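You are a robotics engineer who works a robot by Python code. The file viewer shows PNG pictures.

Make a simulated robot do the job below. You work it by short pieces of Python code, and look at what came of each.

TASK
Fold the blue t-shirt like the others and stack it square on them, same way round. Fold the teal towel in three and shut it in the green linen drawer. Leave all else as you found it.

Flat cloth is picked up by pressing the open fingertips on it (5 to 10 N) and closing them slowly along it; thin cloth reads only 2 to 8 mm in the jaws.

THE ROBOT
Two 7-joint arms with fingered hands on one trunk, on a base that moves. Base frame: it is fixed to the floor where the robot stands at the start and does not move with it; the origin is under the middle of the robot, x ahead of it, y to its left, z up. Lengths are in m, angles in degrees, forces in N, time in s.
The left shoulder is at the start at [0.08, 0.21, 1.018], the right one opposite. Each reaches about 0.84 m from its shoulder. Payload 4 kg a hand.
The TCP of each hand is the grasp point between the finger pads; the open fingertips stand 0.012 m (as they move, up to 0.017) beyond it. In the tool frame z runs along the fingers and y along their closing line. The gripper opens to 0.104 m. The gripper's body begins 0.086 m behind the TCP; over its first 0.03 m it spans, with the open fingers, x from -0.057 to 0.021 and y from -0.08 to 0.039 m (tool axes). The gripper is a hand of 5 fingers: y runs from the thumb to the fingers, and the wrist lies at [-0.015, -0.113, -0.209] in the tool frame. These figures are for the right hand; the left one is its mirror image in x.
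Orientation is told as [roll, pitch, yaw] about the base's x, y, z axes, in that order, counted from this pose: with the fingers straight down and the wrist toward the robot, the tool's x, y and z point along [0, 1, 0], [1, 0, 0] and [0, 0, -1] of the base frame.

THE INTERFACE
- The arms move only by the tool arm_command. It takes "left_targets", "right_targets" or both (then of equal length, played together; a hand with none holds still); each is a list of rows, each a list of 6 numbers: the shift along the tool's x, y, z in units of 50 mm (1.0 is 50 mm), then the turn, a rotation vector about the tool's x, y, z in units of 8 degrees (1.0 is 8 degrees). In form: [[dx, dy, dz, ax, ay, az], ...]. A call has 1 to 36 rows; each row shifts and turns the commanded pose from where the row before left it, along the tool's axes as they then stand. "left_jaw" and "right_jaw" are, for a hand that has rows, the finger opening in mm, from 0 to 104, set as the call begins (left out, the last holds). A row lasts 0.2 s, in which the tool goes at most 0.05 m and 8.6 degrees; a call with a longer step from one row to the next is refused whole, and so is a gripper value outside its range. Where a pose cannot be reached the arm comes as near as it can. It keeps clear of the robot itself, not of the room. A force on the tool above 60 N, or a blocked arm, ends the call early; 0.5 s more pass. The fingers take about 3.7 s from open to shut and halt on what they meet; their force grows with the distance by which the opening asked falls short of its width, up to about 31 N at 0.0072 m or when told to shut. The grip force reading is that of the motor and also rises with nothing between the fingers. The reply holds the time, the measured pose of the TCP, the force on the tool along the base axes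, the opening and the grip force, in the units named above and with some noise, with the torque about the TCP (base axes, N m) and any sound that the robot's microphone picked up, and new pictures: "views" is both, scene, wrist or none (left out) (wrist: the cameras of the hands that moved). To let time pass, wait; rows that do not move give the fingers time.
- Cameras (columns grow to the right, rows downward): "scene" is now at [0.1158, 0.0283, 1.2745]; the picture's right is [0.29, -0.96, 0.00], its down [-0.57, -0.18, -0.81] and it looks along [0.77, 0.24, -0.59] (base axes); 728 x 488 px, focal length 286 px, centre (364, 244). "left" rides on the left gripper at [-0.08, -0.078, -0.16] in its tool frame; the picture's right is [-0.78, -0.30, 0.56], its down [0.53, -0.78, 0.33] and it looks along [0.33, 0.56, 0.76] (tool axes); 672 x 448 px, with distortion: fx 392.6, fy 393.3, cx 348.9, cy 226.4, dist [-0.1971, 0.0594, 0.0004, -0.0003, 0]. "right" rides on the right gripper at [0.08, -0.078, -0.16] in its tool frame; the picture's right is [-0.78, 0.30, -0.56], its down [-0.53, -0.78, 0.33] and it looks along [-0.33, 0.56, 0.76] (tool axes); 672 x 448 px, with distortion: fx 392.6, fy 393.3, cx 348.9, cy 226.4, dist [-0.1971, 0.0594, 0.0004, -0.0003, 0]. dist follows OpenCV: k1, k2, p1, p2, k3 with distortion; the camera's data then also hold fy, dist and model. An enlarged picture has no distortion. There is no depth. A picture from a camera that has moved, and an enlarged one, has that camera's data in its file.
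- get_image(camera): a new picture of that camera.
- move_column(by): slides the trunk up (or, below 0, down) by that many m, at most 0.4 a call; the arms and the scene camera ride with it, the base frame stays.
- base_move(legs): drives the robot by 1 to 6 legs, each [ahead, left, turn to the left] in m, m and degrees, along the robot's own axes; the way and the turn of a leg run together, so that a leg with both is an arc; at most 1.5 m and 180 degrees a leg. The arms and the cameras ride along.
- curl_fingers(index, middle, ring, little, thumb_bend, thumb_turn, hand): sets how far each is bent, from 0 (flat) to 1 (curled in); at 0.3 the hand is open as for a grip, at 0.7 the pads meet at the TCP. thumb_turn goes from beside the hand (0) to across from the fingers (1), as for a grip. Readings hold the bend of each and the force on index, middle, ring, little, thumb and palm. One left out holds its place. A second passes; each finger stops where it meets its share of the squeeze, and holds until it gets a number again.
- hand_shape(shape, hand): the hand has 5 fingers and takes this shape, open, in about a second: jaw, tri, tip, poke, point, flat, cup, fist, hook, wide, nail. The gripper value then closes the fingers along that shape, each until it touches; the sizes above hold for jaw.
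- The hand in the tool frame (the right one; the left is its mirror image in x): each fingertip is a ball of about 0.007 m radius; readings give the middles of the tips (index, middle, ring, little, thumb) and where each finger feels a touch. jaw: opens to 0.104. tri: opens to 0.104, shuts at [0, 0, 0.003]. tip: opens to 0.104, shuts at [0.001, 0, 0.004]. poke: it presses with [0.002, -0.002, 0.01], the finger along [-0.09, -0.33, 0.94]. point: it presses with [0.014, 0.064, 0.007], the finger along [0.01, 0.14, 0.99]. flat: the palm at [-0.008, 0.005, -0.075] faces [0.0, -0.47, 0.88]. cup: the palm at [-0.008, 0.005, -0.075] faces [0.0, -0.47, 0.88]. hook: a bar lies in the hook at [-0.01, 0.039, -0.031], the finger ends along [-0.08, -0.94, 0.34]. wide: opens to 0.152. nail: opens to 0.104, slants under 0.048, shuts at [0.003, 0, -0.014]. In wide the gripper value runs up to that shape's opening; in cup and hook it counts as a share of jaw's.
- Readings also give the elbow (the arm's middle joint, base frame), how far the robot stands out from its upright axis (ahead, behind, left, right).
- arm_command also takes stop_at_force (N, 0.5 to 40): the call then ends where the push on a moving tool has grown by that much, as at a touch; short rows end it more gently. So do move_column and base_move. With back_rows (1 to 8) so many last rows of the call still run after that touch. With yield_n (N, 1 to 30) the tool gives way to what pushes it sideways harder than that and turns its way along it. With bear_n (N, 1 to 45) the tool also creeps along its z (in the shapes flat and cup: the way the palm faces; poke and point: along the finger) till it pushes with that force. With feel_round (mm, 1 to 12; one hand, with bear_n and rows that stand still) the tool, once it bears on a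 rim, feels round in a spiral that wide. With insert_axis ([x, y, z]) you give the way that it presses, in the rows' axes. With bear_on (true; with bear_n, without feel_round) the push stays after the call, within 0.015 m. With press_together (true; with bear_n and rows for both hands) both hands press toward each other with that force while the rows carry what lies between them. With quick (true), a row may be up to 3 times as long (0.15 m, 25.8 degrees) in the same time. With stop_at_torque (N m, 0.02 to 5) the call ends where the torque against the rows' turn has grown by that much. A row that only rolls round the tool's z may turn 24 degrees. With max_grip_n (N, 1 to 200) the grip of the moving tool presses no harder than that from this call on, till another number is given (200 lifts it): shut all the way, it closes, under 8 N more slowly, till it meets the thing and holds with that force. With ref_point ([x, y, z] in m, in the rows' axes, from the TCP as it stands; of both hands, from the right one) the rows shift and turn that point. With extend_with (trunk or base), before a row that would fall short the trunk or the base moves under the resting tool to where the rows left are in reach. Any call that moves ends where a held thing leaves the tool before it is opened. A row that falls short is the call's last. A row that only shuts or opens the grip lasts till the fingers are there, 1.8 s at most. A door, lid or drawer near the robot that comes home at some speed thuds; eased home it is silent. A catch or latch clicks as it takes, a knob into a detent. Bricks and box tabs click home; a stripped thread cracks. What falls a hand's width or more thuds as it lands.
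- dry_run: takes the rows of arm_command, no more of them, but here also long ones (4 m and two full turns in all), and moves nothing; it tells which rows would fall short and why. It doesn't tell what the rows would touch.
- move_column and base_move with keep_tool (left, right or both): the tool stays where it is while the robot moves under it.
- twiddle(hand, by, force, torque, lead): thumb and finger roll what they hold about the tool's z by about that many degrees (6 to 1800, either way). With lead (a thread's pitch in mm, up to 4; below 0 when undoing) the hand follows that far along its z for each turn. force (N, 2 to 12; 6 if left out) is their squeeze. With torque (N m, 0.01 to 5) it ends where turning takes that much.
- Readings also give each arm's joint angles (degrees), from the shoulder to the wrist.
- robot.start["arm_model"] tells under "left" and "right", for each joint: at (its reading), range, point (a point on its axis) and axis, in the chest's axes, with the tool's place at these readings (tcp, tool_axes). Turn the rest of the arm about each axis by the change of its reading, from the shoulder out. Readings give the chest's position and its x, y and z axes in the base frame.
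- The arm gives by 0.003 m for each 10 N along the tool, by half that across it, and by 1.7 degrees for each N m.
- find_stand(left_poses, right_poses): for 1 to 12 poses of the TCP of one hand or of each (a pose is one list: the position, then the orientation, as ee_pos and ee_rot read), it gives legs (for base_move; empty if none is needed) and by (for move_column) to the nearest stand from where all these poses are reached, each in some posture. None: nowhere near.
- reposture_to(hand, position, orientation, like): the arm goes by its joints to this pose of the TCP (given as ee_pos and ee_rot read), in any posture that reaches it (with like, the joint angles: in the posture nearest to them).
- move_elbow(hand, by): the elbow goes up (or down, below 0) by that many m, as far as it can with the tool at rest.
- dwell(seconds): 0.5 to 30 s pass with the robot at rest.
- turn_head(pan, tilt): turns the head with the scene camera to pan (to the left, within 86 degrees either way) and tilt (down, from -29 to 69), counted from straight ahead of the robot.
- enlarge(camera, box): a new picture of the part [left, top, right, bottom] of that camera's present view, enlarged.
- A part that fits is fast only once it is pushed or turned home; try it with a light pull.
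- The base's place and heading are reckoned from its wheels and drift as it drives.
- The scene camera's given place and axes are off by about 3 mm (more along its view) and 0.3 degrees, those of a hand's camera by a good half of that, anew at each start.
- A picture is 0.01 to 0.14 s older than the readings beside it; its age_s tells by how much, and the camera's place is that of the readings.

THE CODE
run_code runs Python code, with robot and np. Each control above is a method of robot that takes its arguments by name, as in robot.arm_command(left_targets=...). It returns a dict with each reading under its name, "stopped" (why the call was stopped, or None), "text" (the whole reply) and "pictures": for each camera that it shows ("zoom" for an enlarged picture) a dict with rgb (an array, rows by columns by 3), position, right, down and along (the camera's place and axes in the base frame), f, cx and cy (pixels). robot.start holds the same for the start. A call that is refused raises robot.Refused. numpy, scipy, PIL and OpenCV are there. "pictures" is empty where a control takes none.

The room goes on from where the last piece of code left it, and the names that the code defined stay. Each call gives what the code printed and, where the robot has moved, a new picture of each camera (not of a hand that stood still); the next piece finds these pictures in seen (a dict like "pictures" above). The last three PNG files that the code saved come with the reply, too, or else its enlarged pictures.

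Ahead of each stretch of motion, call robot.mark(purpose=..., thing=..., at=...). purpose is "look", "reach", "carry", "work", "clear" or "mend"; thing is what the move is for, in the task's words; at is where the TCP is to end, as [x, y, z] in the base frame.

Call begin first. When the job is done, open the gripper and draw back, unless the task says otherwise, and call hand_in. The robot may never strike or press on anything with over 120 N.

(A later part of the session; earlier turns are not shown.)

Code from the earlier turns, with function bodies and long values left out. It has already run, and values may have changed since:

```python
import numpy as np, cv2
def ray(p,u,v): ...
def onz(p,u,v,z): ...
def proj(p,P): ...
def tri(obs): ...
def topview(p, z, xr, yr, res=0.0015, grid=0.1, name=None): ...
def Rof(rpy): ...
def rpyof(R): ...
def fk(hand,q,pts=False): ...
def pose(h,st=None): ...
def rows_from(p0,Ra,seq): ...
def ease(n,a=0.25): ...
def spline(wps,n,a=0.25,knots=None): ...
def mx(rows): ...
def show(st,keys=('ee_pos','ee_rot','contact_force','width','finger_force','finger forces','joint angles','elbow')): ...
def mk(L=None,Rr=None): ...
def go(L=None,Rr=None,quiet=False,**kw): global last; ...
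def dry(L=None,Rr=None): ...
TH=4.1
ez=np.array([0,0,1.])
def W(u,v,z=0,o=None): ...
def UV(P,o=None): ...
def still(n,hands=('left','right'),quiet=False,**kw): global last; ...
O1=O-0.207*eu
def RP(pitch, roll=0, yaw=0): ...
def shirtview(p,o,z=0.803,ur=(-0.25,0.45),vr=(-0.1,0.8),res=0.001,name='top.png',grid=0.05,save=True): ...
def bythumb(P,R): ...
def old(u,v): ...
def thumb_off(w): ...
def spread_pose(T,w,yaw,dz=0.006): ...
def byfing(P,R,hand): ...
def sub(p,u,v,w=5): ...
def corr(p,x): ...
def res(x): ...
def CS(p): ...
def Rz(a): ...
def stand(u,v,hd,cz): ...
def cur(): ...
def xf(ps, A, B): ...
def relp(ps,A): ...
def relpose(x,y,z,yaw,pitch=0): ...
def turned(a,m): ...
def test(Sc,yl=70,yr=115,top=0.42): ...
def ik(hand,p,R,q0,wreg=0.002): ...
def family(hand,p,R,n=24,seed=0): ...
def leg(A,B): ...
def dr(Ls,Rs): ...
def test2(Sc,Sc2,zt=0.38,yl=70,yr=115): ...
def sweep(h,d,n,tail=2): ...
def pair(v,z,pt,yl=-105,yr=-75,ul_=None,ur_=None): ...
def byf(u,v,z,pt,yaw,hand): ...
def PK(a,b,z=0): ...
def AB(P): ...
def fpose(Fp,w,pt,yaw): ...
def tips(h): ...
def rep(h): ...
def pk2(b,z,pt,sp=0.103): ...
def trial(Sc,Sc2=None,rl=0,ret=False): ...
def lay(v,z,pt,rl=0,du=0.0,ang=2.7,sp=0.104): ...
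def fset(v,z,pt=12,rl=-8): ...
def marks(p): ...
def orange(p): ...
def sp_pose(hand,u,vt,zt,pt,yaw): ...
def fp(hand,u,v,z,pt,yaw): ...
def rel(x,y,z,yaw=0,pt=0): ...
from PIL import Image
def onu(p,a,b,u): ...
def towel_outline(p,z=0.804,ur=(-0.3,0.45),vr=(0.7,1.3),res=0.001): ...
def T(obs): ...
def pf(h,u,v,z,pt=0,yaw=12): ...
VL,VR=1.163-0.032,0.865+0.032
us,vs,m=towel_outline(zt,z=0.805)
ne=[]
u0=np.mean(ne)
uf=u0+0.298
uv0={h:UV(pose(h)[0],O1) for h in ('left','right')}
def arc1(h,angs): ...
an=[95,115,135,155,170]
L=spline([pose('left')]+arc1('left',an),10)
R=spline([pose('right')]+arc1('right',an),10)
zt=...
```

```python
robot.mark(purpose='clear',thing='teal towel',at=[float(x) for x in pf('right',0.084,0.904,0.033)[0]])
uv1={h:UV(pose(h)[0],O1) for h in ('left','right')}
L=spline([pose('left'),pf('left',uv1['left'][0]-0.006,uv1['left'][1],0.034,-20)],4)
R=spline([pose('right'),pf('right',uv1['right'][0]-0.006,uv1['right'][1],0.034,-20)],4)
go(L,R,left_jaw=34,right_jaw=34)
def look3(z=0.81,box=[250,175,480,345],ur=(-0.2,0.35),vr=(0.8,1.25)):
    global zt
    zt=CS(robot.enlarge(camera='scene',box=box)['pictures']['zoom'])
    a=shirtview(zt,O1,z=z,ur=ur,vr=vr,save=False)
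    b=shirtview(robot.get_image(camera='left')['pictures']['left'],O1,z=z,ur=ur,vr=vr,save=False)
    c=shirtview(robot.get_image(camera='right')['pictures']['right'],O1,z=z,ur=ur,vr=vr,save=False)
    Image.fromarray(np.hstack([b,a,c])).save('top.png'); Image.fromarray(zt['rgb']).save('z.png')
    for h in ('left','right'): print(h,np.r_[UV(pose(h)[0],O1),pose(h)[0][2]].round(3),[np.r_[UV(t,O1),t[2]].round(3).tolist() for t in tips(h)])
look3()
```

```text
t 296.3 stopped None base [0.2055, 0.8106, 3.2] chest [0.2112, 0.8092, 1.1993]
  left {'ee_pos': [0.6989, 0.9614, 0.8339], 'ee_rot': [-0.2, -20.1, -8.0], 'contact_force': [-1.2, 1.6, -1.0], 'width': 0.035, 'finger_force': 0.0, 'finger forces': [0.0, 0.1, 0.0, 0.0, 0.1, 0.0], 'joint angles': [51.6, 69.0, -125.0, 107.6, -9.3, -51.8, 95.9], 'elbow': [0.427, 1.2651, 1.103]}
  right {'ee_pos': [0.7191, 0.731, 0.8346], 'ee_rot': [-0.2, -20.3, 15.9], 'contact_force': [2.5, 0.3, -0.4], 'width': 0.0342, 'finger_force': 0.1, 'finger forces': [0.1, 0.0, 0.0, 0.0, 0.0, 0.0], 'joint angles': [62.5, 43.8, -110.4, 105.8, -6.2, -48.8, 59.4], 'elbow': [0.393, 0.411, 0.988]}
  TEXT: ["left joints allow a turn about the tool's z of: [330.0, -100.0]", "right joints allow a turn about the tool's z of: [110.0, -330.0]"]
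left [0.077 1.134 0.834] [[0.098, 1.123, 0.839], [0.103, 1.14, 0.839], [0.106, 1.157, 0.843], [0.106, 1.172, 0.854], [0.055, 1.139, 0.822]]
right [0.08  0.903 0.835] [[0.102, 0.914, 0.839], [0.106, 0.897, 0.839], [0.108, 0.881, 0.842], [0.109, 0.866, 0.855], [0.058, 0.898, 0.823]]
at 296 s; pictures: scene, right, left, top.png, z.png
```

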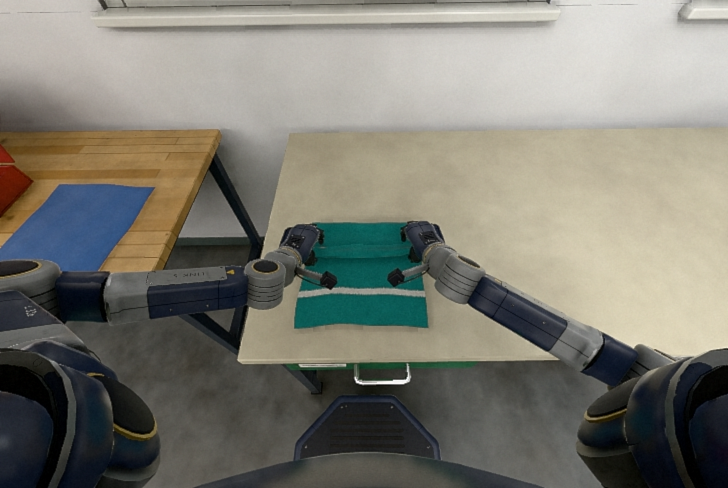

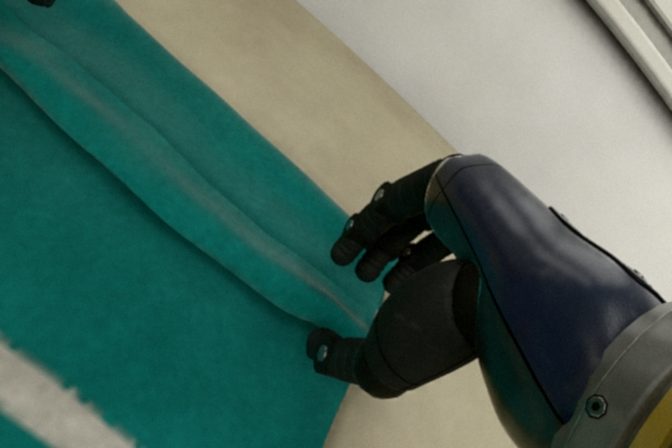

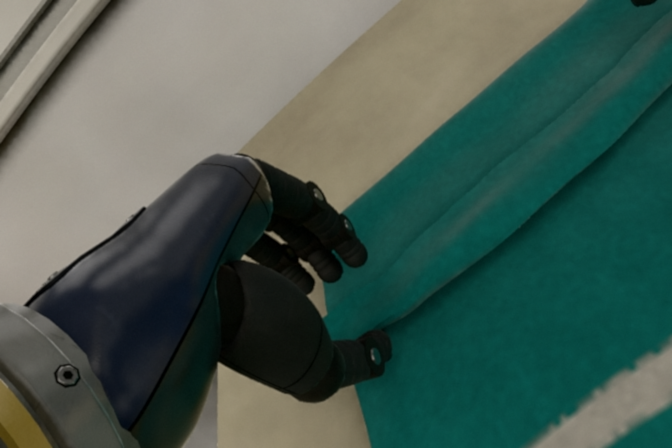

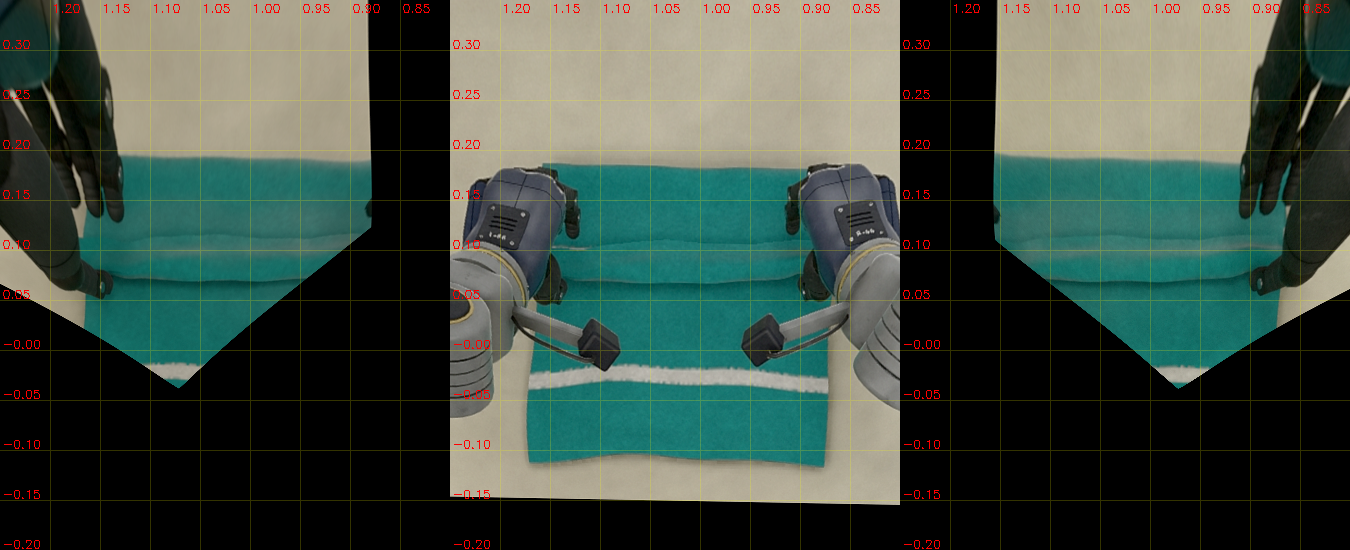

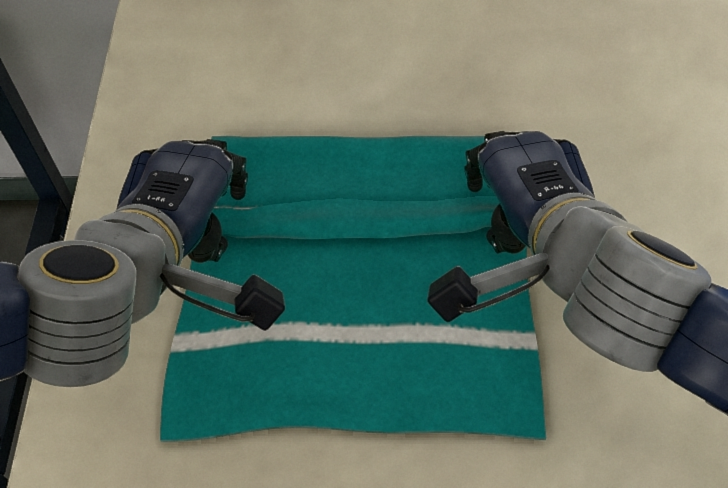

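```python
robot.mark(purpose='work',thing='teal towel',at=[float(x) for x in pf('right',-0.012,0.906,0.03)[0]])
def rk(h,v): return [pose(h),pf(h,0.090,v,0.030,-3),pf(h,0.082,v,0.0238,6),pf(h,0.045,v,0.0232,6),pf(h,0.012,v,0.0238,6),pf(h,-0.012,v,0.032,4)]
kn=[0,2.4,4,6.2,8.2,10]
L=spline(rk('left',1.130),15,a=0.15,knots=kn); R=spline(rk('right',0.906),15,a=0.15,knots=kn)
print(mx(rows_from(*pose('left'),L)))
if dr(L,R):
    go(L,R); look3()
```

```text
(np.float64(0.014575735574786412), np.float64(5.444662873955806))
['every row is in reach']
t 299.9 stopped None base [0.2055, 0.8106, 3.2] chest [0.2115, 0.809, 1.1995]
  left {'ee_pos': [0.6113, 0.9511, 0.8324], 'ee_rot': [0.2, 4.3, -7.9], 'contact_force': [-1.2, 0.2, -0.8], 'width': 0.035, 'finger_force': 0.1, 'finger forces': [0.1, 0.1, 0.0, 0.0, 0.1, 0.0], 'joint angles': [41.8, 84.4, -124.2, 116.1, 30.3, -56.9, 89.7], 'elbow': [0.477, 1.247, 1.182]}
  right {'ee_pos': [0.6267, 0.7278, 0.8322], 'ee_rot': [0.0, 4.0, 16.2], 'contact_force': [1.2, -0.9, -0.7], 'width': 0.0353, 'finger_force': 0.1, 'finger forces': [0.0, 0.1, 0.1, 0.0, 0.0, 0.1], 'joint angles': [54.2, 53.8, -107.1, 114.8, 23.4, -72.3, 56.4], 'elbow': [0.44, 0.401, 1.027]}
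  TEXT: ["left joints allow a turn about the tool's z of: [50.0, -110.0]", "right joints allow a turn about the tool's z of: [50.0, -220.0]"]
left [-0.011  1.13   0.832] [[0.01, 1.119, 0.827], [0.014, 1.136, 0.827], [0.019, 1.153, 0.831], [0.024, 1.166, 0.842], [-0.036, 1.136, 0.831]]
right [-0.012  0.906  0.832] [[0.009, 0.917, 0.828], [0.013, 0.901, 0.826], [0.017, 0.885, 0.83], [0.024, 0.871, 0.842], [-0.037, 0.901, 0.831]]
at 300 s; pictures: scene, right, left, top.png, z.png
```

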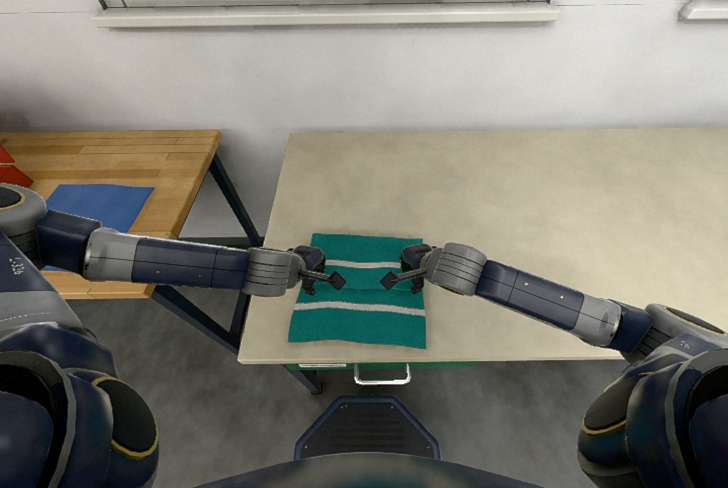

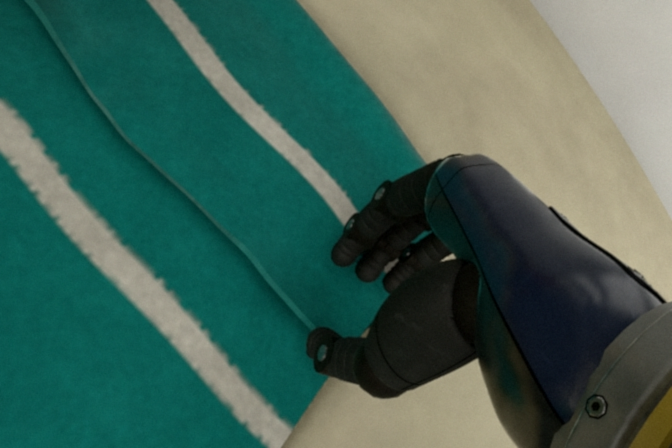

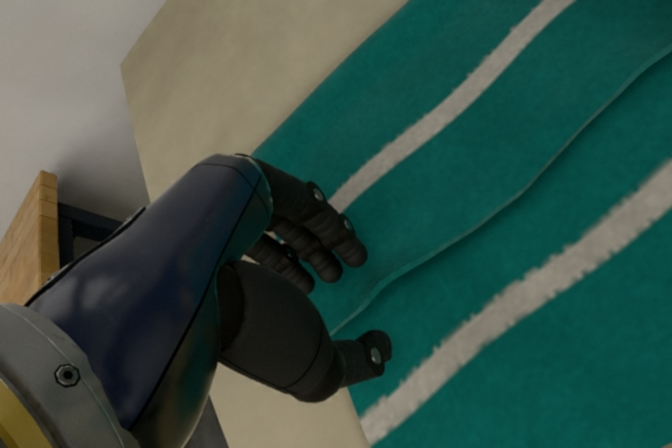

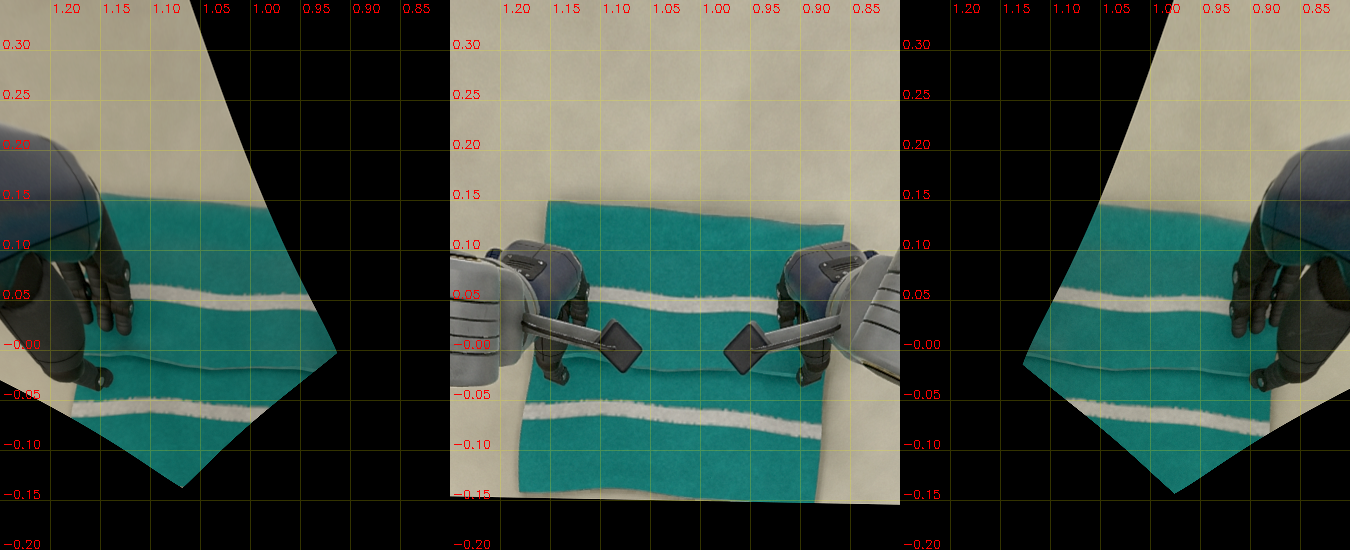

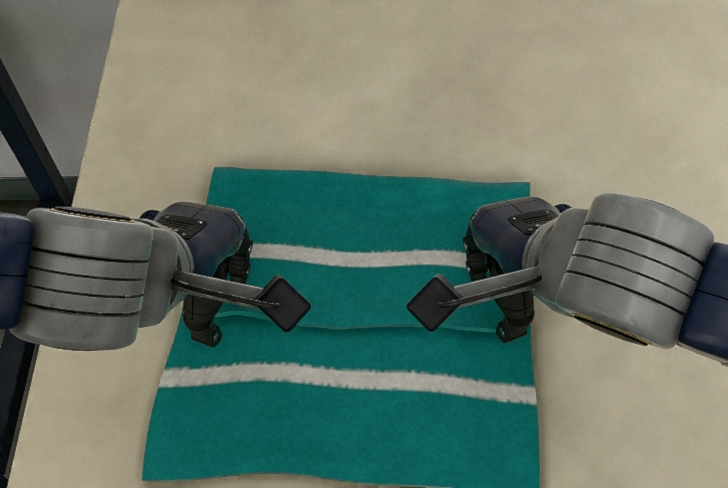

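```python
zt=CS(robot.enlarge(camera='scene',box=[255,215,475,365])['pictures']['zoom'])
us,vs,m=towel_outline(zt,z=0.806,ur=(-0.17,0.3))
for v in np.arange(0.885,1.185,0.025):
    j=np.argmin(abs(vs-v)); k=np.where(m[:,j])[0]; print('v %.3f u %.3f..%.3f'%(v,us[k[-1]],us[k[0]]))
for u in (-0.135,-0.11,-0.09,-0.04,0.11):
    i=np.argmin(abs(us-u)); k=np.where(m[i])[0]; print('u %.3f v %.3f..%.3f'%(u,vs[k[-1]],vs[k[0]]))
shirtview(zt,O1,z=0.812,ur=(-0.2,0.2),vr=(0.8,1.25),res=0.0005,name='top.png')
```

```text
v 0.885 u -0.150..0.127
v 0.910 u -0.156..0.129
v 0.935 u -0.152..0.133
v 0.960 u -0.149..0.135
v 0.985 u -0.147..0.137
v 1.010 u -0.146..0.139
v 1.035 u -0.142..0.143
v 1.060 u -0.138..0.145
v 1.085 u -0.136..0.147
v 1.110 u -0.137..0.148
v 1.135 u -0.139..0.151
v 1.160 u -0.141..-0.017
Traceback (most recent call last):
  File "code107", line 4, in <module>
    j=np.argmin(abs(vs-v)); k=np.where(m[:,j])[0]; print('v %.3f u %.3f..%.3f'%(v,us[k[-1]],us[k[0]]))
                                                                                     ~^^^^
IndexError: index -1 is out of bounds for axis 0 with size 0
at 300 s; pictures: 371_zoom.png
```

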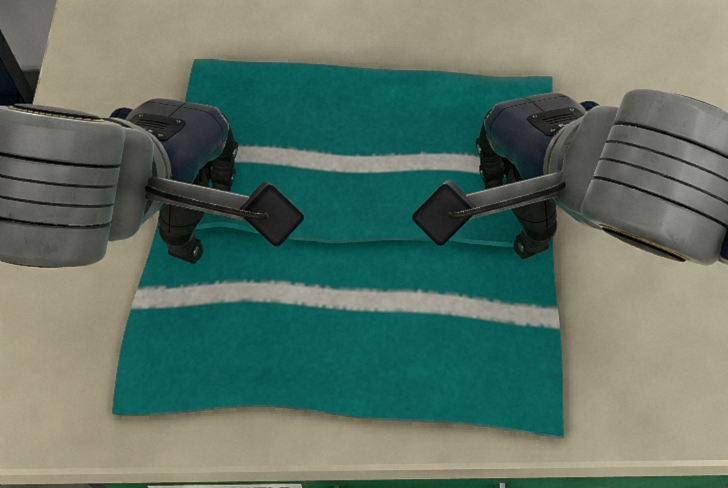

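```python
shirtview(zt,O1,z=0.808,ur=(-0.2,0.2),vr=(0.8,1.25),res=0.0005,name='top.png')
cn={n:UV(onz(zt,a,b,z),O1) for n,(a,b,z) in dict(NL=(112,414,.805),NR=(564,437,.805),FL=(194,59,.816),FR=(552,77,.816),eL=(215,227,.812),eM=(365,242,.812),eR=(505,247,.812)).items()}
print(cn)
ang=np.degrees(np.arctan2(cn['FL'][0]-cn['FR'][0],cn['FL'][1]-cn['FR'][1])); print(ang)
TY=-3.8  # yaw of the towel in the table frame
def pg(h,u,v,z,pt=0,toe=12,ty=None): return (W(u,v,z,O1),RP(pt,0,(TY if ty is None else ty)+(-toe if h=='left' else toe)))
L=[pg('left',-0.12,1.147,0.02),pg('left',-0.12,1.147,0.014),pg('left',-0.01,1.14,0.12,12),pg('left',0.10,1.128,0.035,30)]
R=[pg('right',-0.135,0.917,0.02),pg('right',-0.135,0.917,0.014),pg('right',-0.025,0.91,0.12,12),pg('right',0.085,0.90,0.035,30)]
dr(L,R)
```

```text
{'NL': array([-0.1404,  1.1824]), 'NR': array([-0.1606,  0.8854]), 'FL': array([0.1449, 1.1508]), 'FR': array([0.12  , 0.8575]), 'eL': array([-0.0077,  1.1229]), 'eM': array([-0.0221,  1.0124]), 'eR': array([-0.0282,  0.9108])}
4.853939009956345
['every row is in reach']
at 300 s; pictures: scene, top.png
```

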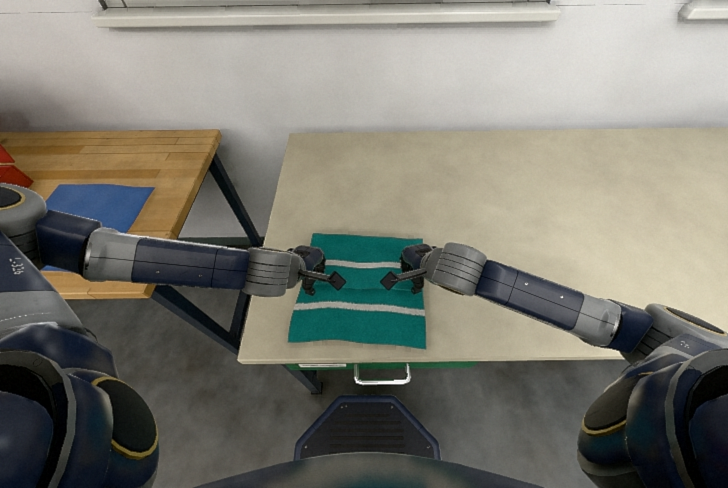

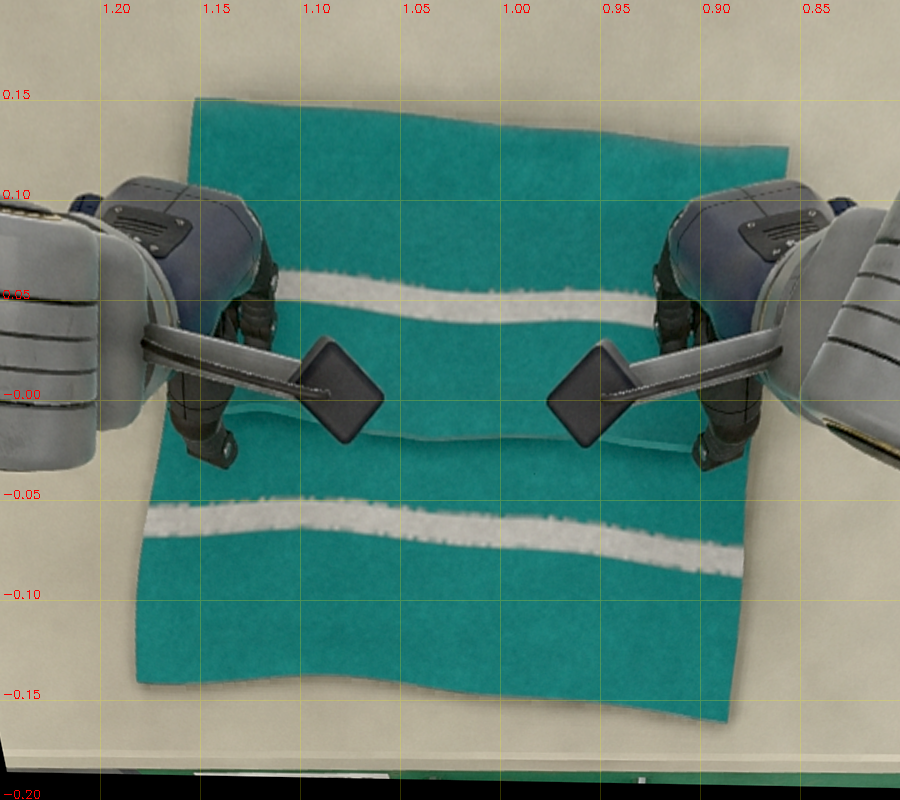

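```python
TY=-5
robot.mark(purpose='mend',thing='teal towel',at=[float(x) for x in W(0.008,0.912,0.018,O1)])
L=spline([pose('left'),pg('left',0.004,1.121,0.032,0,8),pg('left',0.009,1.120,0.024,-2.5,8)],5)
R=spline([pose('right'),pg('right',-0.009,0.912,0.032,0,8),pg('right',-0.009,0.913,0.024,-2.5,8)],5)
if dr(L,R):
    go(L,R,left_jaw=68,right_jaw=68)
    still(5,bear_n=4)
    look3(box=[255,215,475,365],ur=(-0.2,0.2))
```

```text
['every row is in reach']
t 301.4 stopped None base [0.2055, 0.8106, 3.2] chest [0.2115, 0.8091, 1.2004]
  left {'ee_pos': [0.6324, 0.9428, 0.8237], 'ee_rot': [0.0, -2.4, -8.9], 'contact_force': [-1.6, -0.1, -1.1], 'width': 0.0661, 'finger_force': 0.0, 'finger forces': [0.0, 0.1, 0.0, 0.0, 0.0, 0.1], 'joint angles': [41.9, 79.8, -126.1, 113.7, 17.9, -56.6, 93.6], 'elbow': [0.475, 1.245, 1.159]}
  right {'ee_pos': [0.6292, 0.7346, 0.8237], 'ee_rot': [0.2, -2.5, 6.9], 'contact_force': [0.9, -1.3, -1.1], 'width': 0.0654, 'finger_force': 0.1, 'finger forces': [0.0, 0.0, 0.0, 0.0, 0.0, 0.0], 'joint angles': [54.8, 47.1, -112.3, 115.3, 6.2, -75.9, 68.7], 'elbow': [0.425, 0.416, 1.002]}
  TEXT: ["left joints allow a turn about the tool's z of: [360.0, -110.0]", "right joints allow a turn about the tool's z of: [50.0, -60.0]"]
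t 302.8 stopped None base [0.2055, 0.8106, 3.2] chest [0.2109, 0.8091, 1.2005]
  left {'ee_pos': [0.6323, 0.9422, 0.8166], 'ee_rot': [0.0, -2.5, -8.9], 'contact_force': [0.1, 0.6, 2.1], 'width': 0.0661, 'finger_force': 0.1, 'finger forces': [0.1, 0.1, 0.0, 0.1, 0.0, 0.0], 'joint angles': [41.8, 78.4, -126.7, 112.7, 16.6, -56.3, 93.8], 'elbow': [0.475, 1.244, 1.152]}
  right {'ee_pos': [0.6296, 0.7348, 0.8161], 'ee_rot': [0.2, -2.7, 7.0], 'contact_force': [1.0, -0.9, 2.1], 'width': 0.0657, 'finger_force': 0.1, 'finger forces': [0.0, 0.1, 0.0, 0.0, 0.1, 0.0], 'joint angles': [55.3, 46.5, -113.5, 114.2, 5.1, -74.4, 69.0], 'elbow': [0.423, 0.416, 1.0]}
left [0.009 1.12  0.817] [[0.048, 1.105, 0.814], [0.052, 1.121, 0.814], [0.056, 1.137, 0.818], [0.061, 1.152, 0.831], [-0.032, 1.13, 0.812]]
right [-0.009  0.913  0.816] [[0.032, 0.921, 0.814], [0.033, 0.904, 0.814], [0.034, 0.886, 0.819], [0.036, 0.872, 0.83], [-0.05, 0.911, 0.811]]
at 303 s; pictures: scene, right, left, top.png, z.png
```

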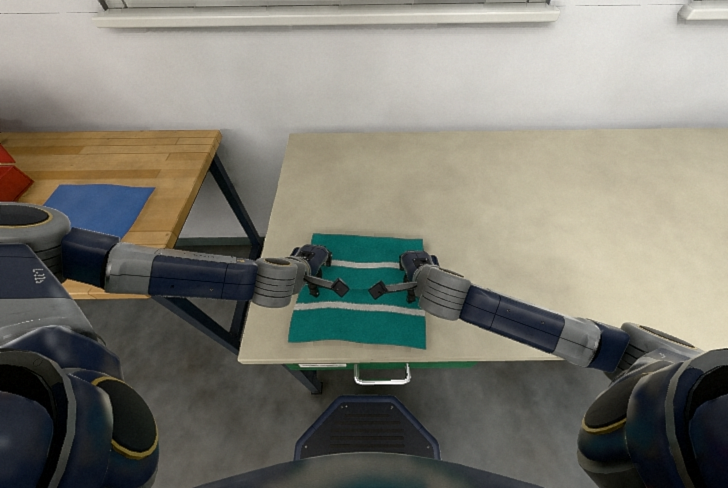

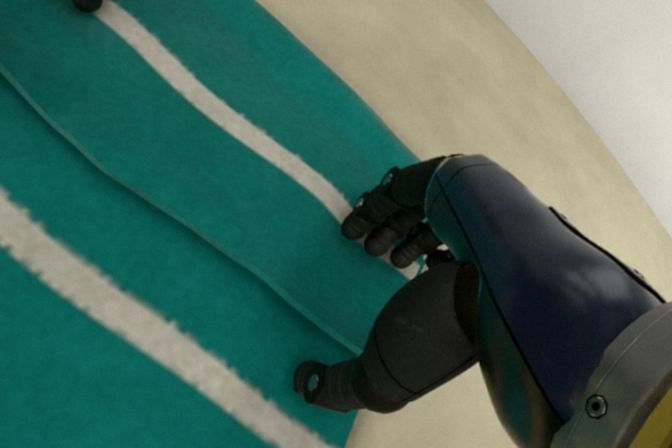

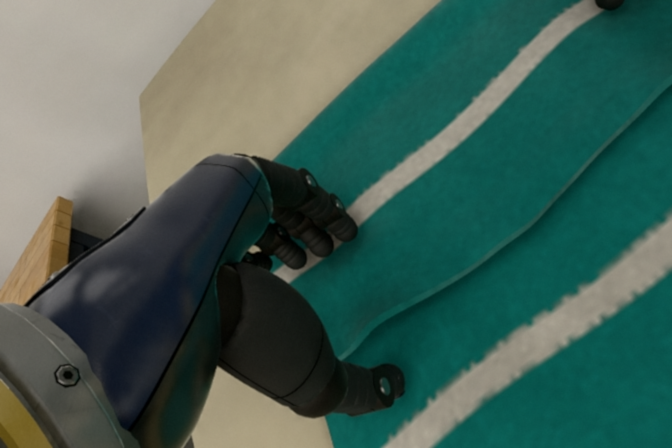

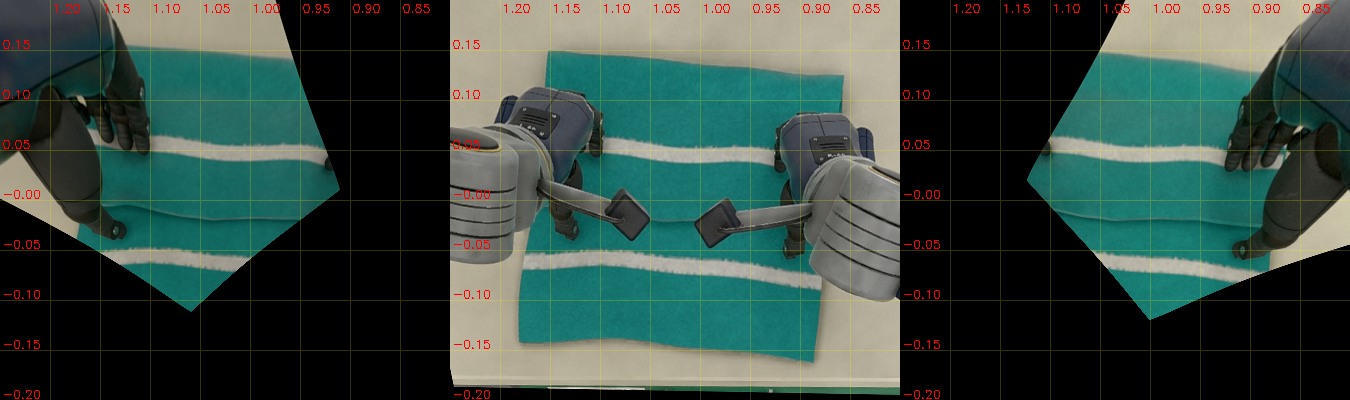

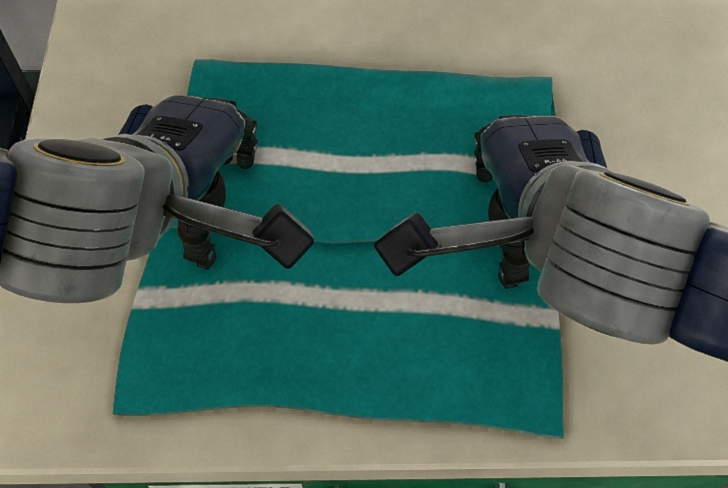

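```python
ta=Rz(TH+TY)@np.array([1.,0,0])
def sh(h,d,n,tail=1):
    p,R=pose(h); return [(p+ta*d*min(1,(i+1)/n),R) for i in range(n+tail)]
go(sh('left',0.009,2),sh('right',0.009,2),left_jaw=84,right_jaw=84,bear_n=4)
go(sh('left',0.009,2),sh('right',0.009,2),left_jaw=102,right_jaw=102,bear_n=4)
look3(box=[255,215,475,365],ur=(-0.2,0.2))
```

```text
t 303.9 stopped None base [0.2055, 0.8106, 3.2] chest [0.2098, 0.809, 1.2006]
  left {'ee_pos': [0.6407, 0.9415, 0.8168], 'ee_rot': [0.0, -2.4, -9.0], 'contact_force': [-2.2, 0.0, 2.4], 'width': 0.073, 'finger_force': 7.9, 'finger forces': [0.0, 0.0, 0.1, 0.0, 0.1, 0.0], 'joint angles': [41.1, 78.8, -125.9, 111.0, 18.1, -55.1, 92.8], 'elbow': [0.478, 1.242, 1.154]}
  right {'ee_pos': [0.6379, 0.7351, 0.8167], 'ee_rot': [0.3, -2.5, 6.9], 'contact_force': [-1.3, -0.5, 4.5], 'width': 0.0775, 'finger_force': 12.5, 'finger forces': [0.0, 0.1, 0.0, 0.0, 0.0, 0.1], 'joint angles': [54.1, 46.8, -111.4, 112.7, 6.7, -73.8, 67.9], 'elbow': [0.426, 0.418, 1.0]}
  TEXT: ["left joints allow a turn about the tool's z of: [360.0, -110.0]", "right joints allow a turn about the tool's z of: [60.0, -60.0]"]
t 305.1 stopped None base [0.2055, 0.8106, 3.2] chest [0.211, 0.809, 1.2003]
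  left {'ee_pos': [0.6504, 0.9419, 0.8153], 'ee_rot': [0.1, -2.4, -8.9], 'contact_force': [-2.1, 1.3, -0.5], 'width': 0.1018, 'finger_force': 0.1, 'finger forces': [0.0, 0.0, 0.0, 0.0, 0.0, 0.0], 'joint angles': [40.5, 79.0, -125.2, 109.3, 19.2, -54.1, 91.9], 'elbow': [0.48, 1.24, 1.154]}
  right {'ee_pos': [0.6474, 0.7348, 0.8144], 'ee_rot': [0.2, -2.6, 6.9], 'contact_force': [1.8, -0.8, 0.8], 'width': 0.1041, 'finger_force': 0.0, 'finger forces': [0.0, 0.0, 0.0, 0.0, 0.1, 0.0], 'joint angles': [53.3, 46.9, -110.1, 111.2, 7.3, -72.9, 67.2], 'elbow': [0.429, 0.42, 1.0]}
  TEXT: ["left joints allow a turn about the tool's z of: [360.0, -120.0]", "right joints allow a turn about the tool's z of: [60.0, -50.0]"]
left [0.027 1.118 0.815] [[0.085, 1.099, 0.816], [0.09, 1.115, 0.815], [0.091, 1.132, 0.817], [0.09, 1.147, 0.837], [-0.035, 1.132, 0.813]]
right [0.009 0.912 0.814] [[0.069, 0.92, 0.815], [0.072, 0.904, 0.814], [0.07, 0.887, 0.816], [0.063, 0.873, 0.834], [-0.058, 0.909, 0.812]]
at 306 s; pictures: scene, right, left, top.png, z.png
```

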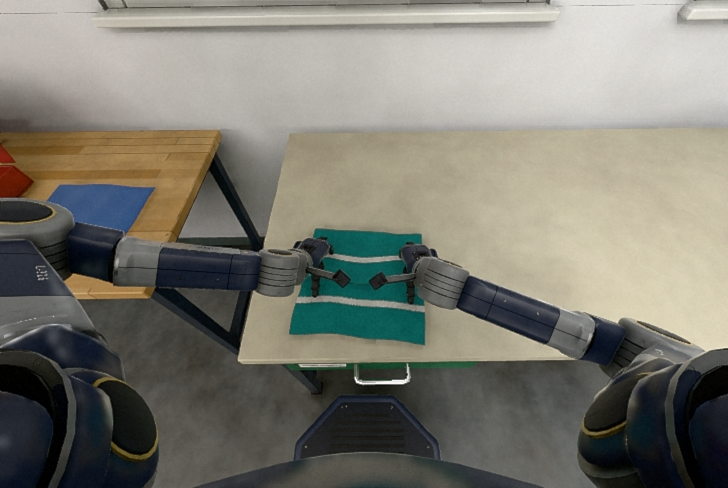

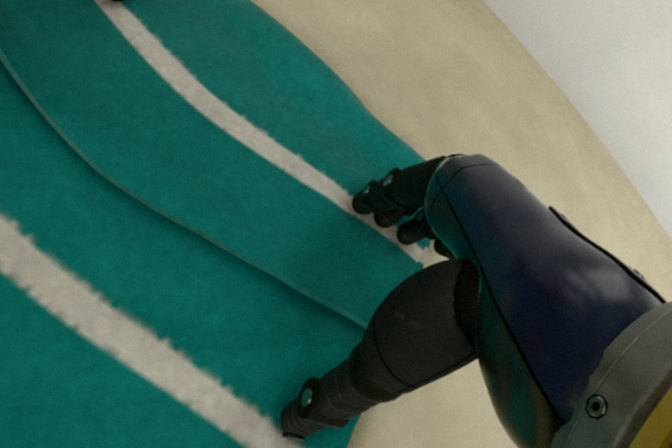

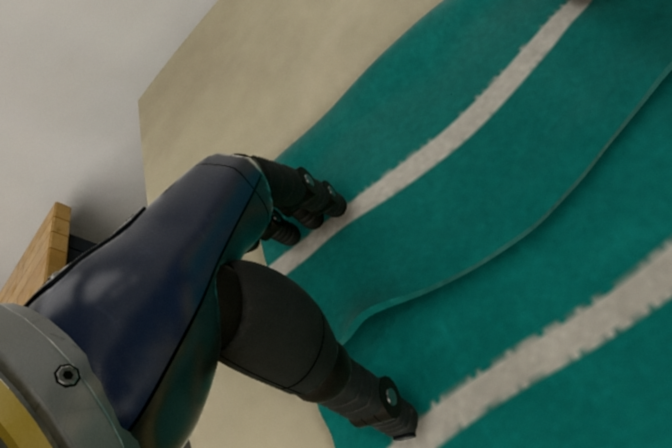

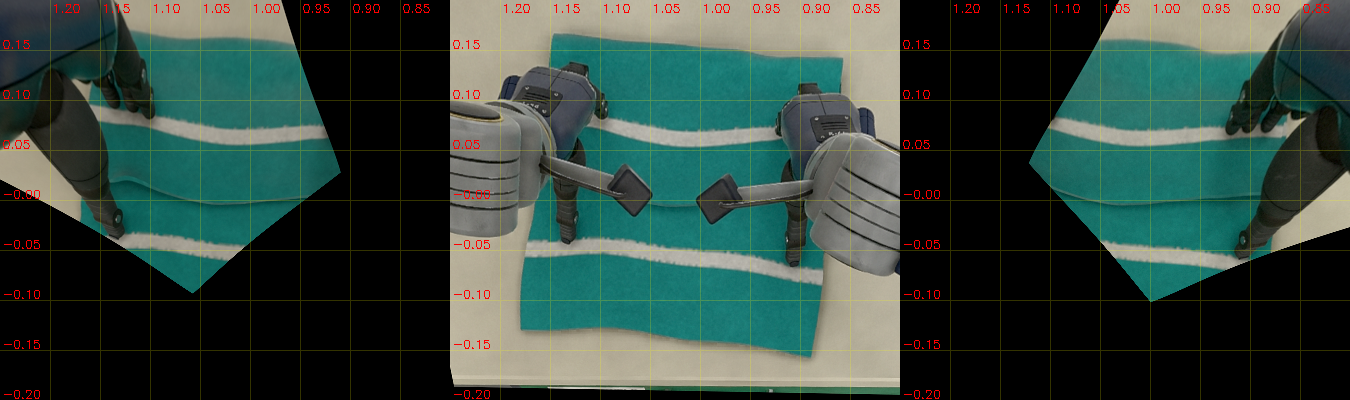

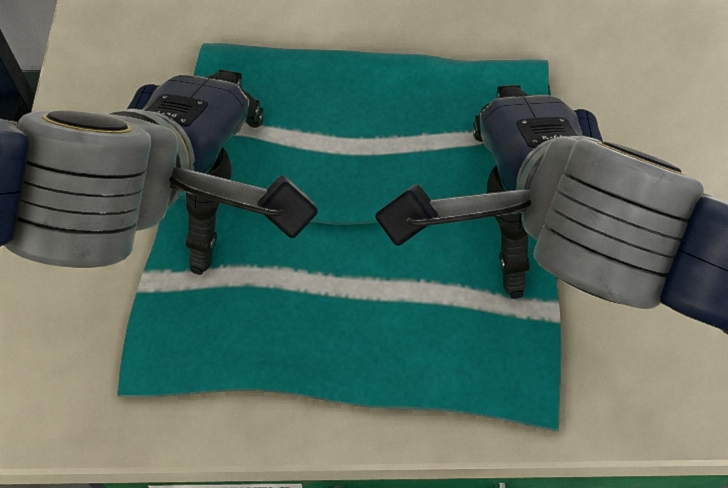

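```python
TY=-5.5
NLp=(-0.102,1.146); NRp=(-0.124,0.919)
robot.mark(purpose='reach',thing='teal towel',at=[float(x) for x in W(*NRp,0.02,O1)])
def path(h,tg):
    p,R=pose(h); u,v=UV(p,O1)
    first=[(p+ez*0.012,R),(p+ez*0.024-ta*0.002,R)]
    return first+spline([first[-1],pg(h,0.6*u+0.4*tg[0],0.6*v+0.4*tg[1],0.05,-1,10),pg(h,tg[0]+0.012,tg[1],0.036,0,12),pg(h,tg[0],tg[1],0.021,0,12)],12)
L=path('left',NLp); R=path('right',NRp)
print(mx(rows_from(*pose('left'),L)))
if dr(L,R):
    go(L,R,left_jaw=30,right_jaw=30)
    look3(box=[255,215,475,365],ur=(-0.2,0.2))
```

```text
(np.float64(0.015940377041257857), np.float64(0.8192546906490518))
['every row is in reach']
t 308.9 stopped None base [0.2055, 0.8106, 3.2] chest [0.2107, 0.8091, 1.2003]
  left {'ee_pos': [0.5201, 0.9604, 0.8205], 'ee_rot': [0.1, -0.1, -13.2], 'contact_force': [-0.7, 1.0, -1.4], 'width': 0.0312, 'finger_force': 0.1, 'finger forces': [0.0, 0.0, 0.0, 0.1, 0.0, 0.0], 'joint angles': [54.6, 75.9, -140.6, 129.9, 1.2, -62.7, 95.4], 'elbow': [0.423, 1.279, 1.142]}
  right {'ee_pos': [0.5145, 0.7316, 0.8209], 'ee_rot': [-0.2, 0.1, 10.8], 'contact_force': [1.2, -1.7, 0.4], 'width': 0.0293, 'finger_force': 0.1, 'finger forces': [0.1, 0.0, 0.1, 0.0, 0.0, 0.0], 'joint angles': [63.2, 47.7, -136.6, 129.6, -5.8, -83.2, 79.1], 'elbow': [0.404, 0.396, 1.009]}
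  TEXT: ["left joints allow a turn about the tool's z of: [340.0, -90.0]", "right joints allow a turn about the tool's z of: [50.0, -80.0]"]
left [-0.102  1.146  0.82 ] [[-0.082, 1.134, 0.817], [-0.078, 1.15, 0.816], [-0.071, 1.166, 0.82], [-0.066, 1.18, 0.832], [-0.124, 1.153, 0.818]]
right [-0.124  0.918  0.821] [[-0.105, 0.926, 0.817], [-0.1, 0.91, 0.817], [-0.098, 0.893, 0.821], [-0.095, 0.879, 0.833], [-0.146, 0.916, 0.818]]
at 309 s; pictures: scene, right, left, top.png, z.png
```

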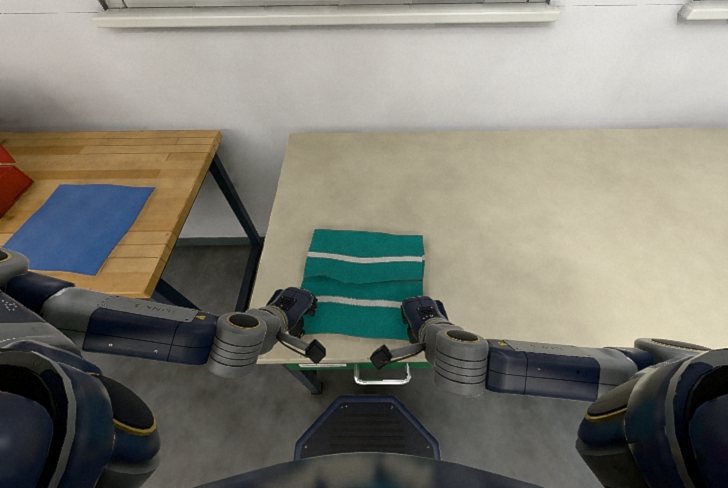

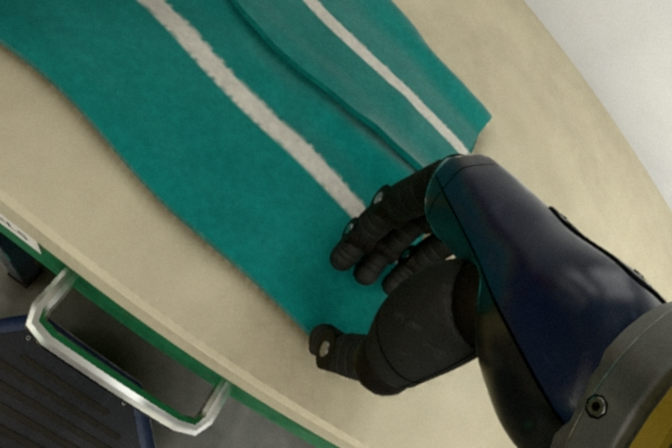

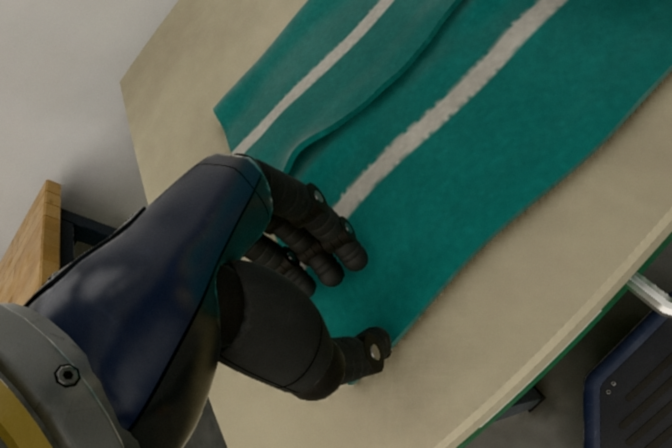

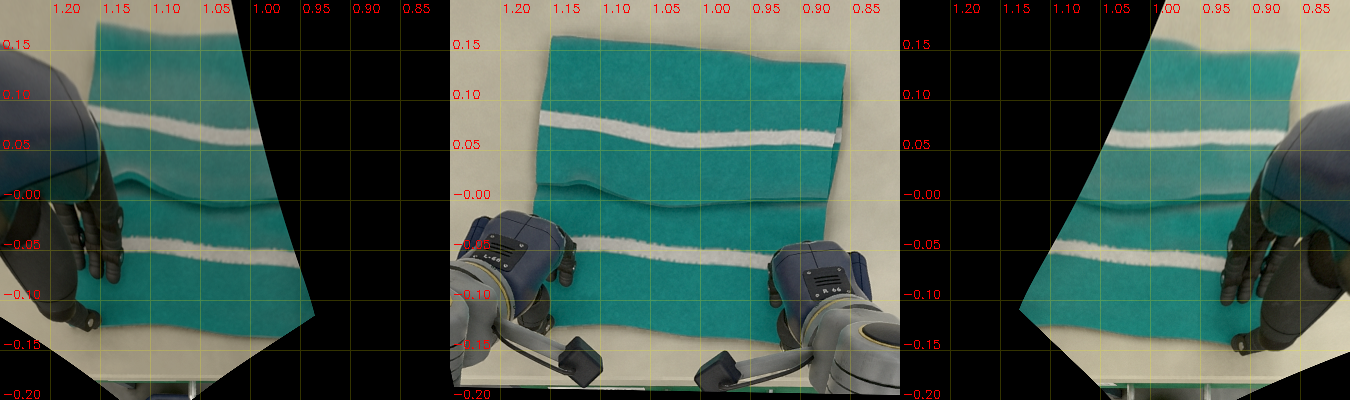

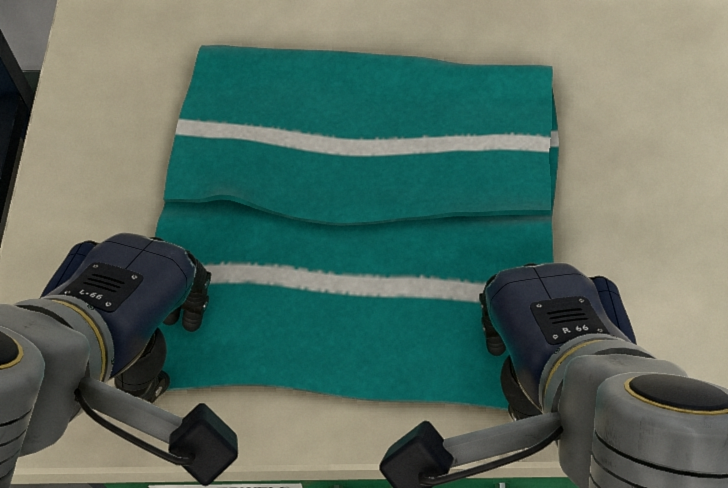

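```python
robot.mark(purpose='work',thing='teal towel',at=[float(x) for x in W(0.085,0.897,0.035,O1)])
go(sh('left',0.004,1,5),sh('right',0.0035,1,5),bear_n=6.5)
still(8,bear_n=7,left_jaw=0,right_jaw=0,max_grip_n=18)
look3(box=[255,215,475,365],ur=(-0.2,0.2))
```

```text
t 310.6 stopped None base [0.2055, 0.8106, 3.2] chest [0.2097, 0.8091, 1.2004]
  left {'ee_pos': [0.5245, 0.9606, 0.8143], 'ee_rot': [0.1, -0.4, -13.2], 'contact_force': [-2.0, 0.2, 7.4], 'width': 0.03, 'finger_force': 0.0, 'finger forces': [0.0, 0.0, 0.0, 0.0, 0.0, 0.0], 'joint angles': [54.6, 75.1, -140.7, 128.2, 0.6, -61.6, 95.3], 'elbow': [0.423, 1.278, 1.138]}
  right {'ee_pos': [0.5184, 0.7319, 0.8144], 'ee_rot': [-0.1, -0.2, 10.8], 'contact_force': [1.9, -3.5, 7.8], 'width': 0.0281, 'finger_force': 0.0, 'finger forces': [0.1, 0.1, 0.1, 0.1, 0.1, 0.0], 'joint angles': [63.3, 47.7, -136.8, 128.0, -6.1, -81.5, 79.4], 'elbow': [0.404, 0.396, 1.009]}
  TEXT: ["left joints allow a turn about the tool's z of: [330.0, -60.0]", "right joints allow a turn about the tool's z of: [50.0, -80.0]"]
t 313.9 stopped None base [0.2055, 0.8106, 3.2] chest [0.2094, 0.8091, 1.2003]
  left {'ee_pos': [0.5238, 0.9584, 0.8151], 'ee_rot': [-0.4, -0.5, -13.4], 'contact_force': [-1.7, -2.9, 7.0], 'width': 0.0, 'finger_force': 18.4, 'finger forces': [0.0, 0.1, 0.1, 0.0, 0.0, 0.0], 'joint angles': [54.7, 75.1, -140.6, 128.3, 0.5, -61.2, 95.3], 'elbow': [0.422, 1.279, 1.138]}
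  right {'ee_pos': [0.5176, 0.7332, 0.8149], 'ee_rot': [0.1, 0.0, 10.9], 'contact_force': [1.4, 1.8, 6.7], 'width': 0.0, 'finger_force': 18.3, 'finger forces': [0.0, 0.1, 0.0, 0.1, 0.0, 0.1], 'joint angles': [63.3, 47.7, -136.6, 128.1, -5.8, -81.3, 79.3], 'elbow': [0.404, 0.396, 1.009]}
left [-0.098  1.144  0.815] [[-0.096, 1.139, 0.812], [-0.091, 1.153, 0.811], [-0.089, 1.17, 0.816], [-0.084, 1.184, 0.827], [-0.109, 1.148, 0.811]]
right [-0.12   0.919  0.815] [[-0.118, 0.924, 0.811], [-0.114, 0.908, 0.811], [-0.117, 0.891, 0.814], [-0.114, 0.877, 0.827], [-0.129, 0.918, 0.811]]
at 314 s; pictures: scene, right, left, top.png, z.png
```

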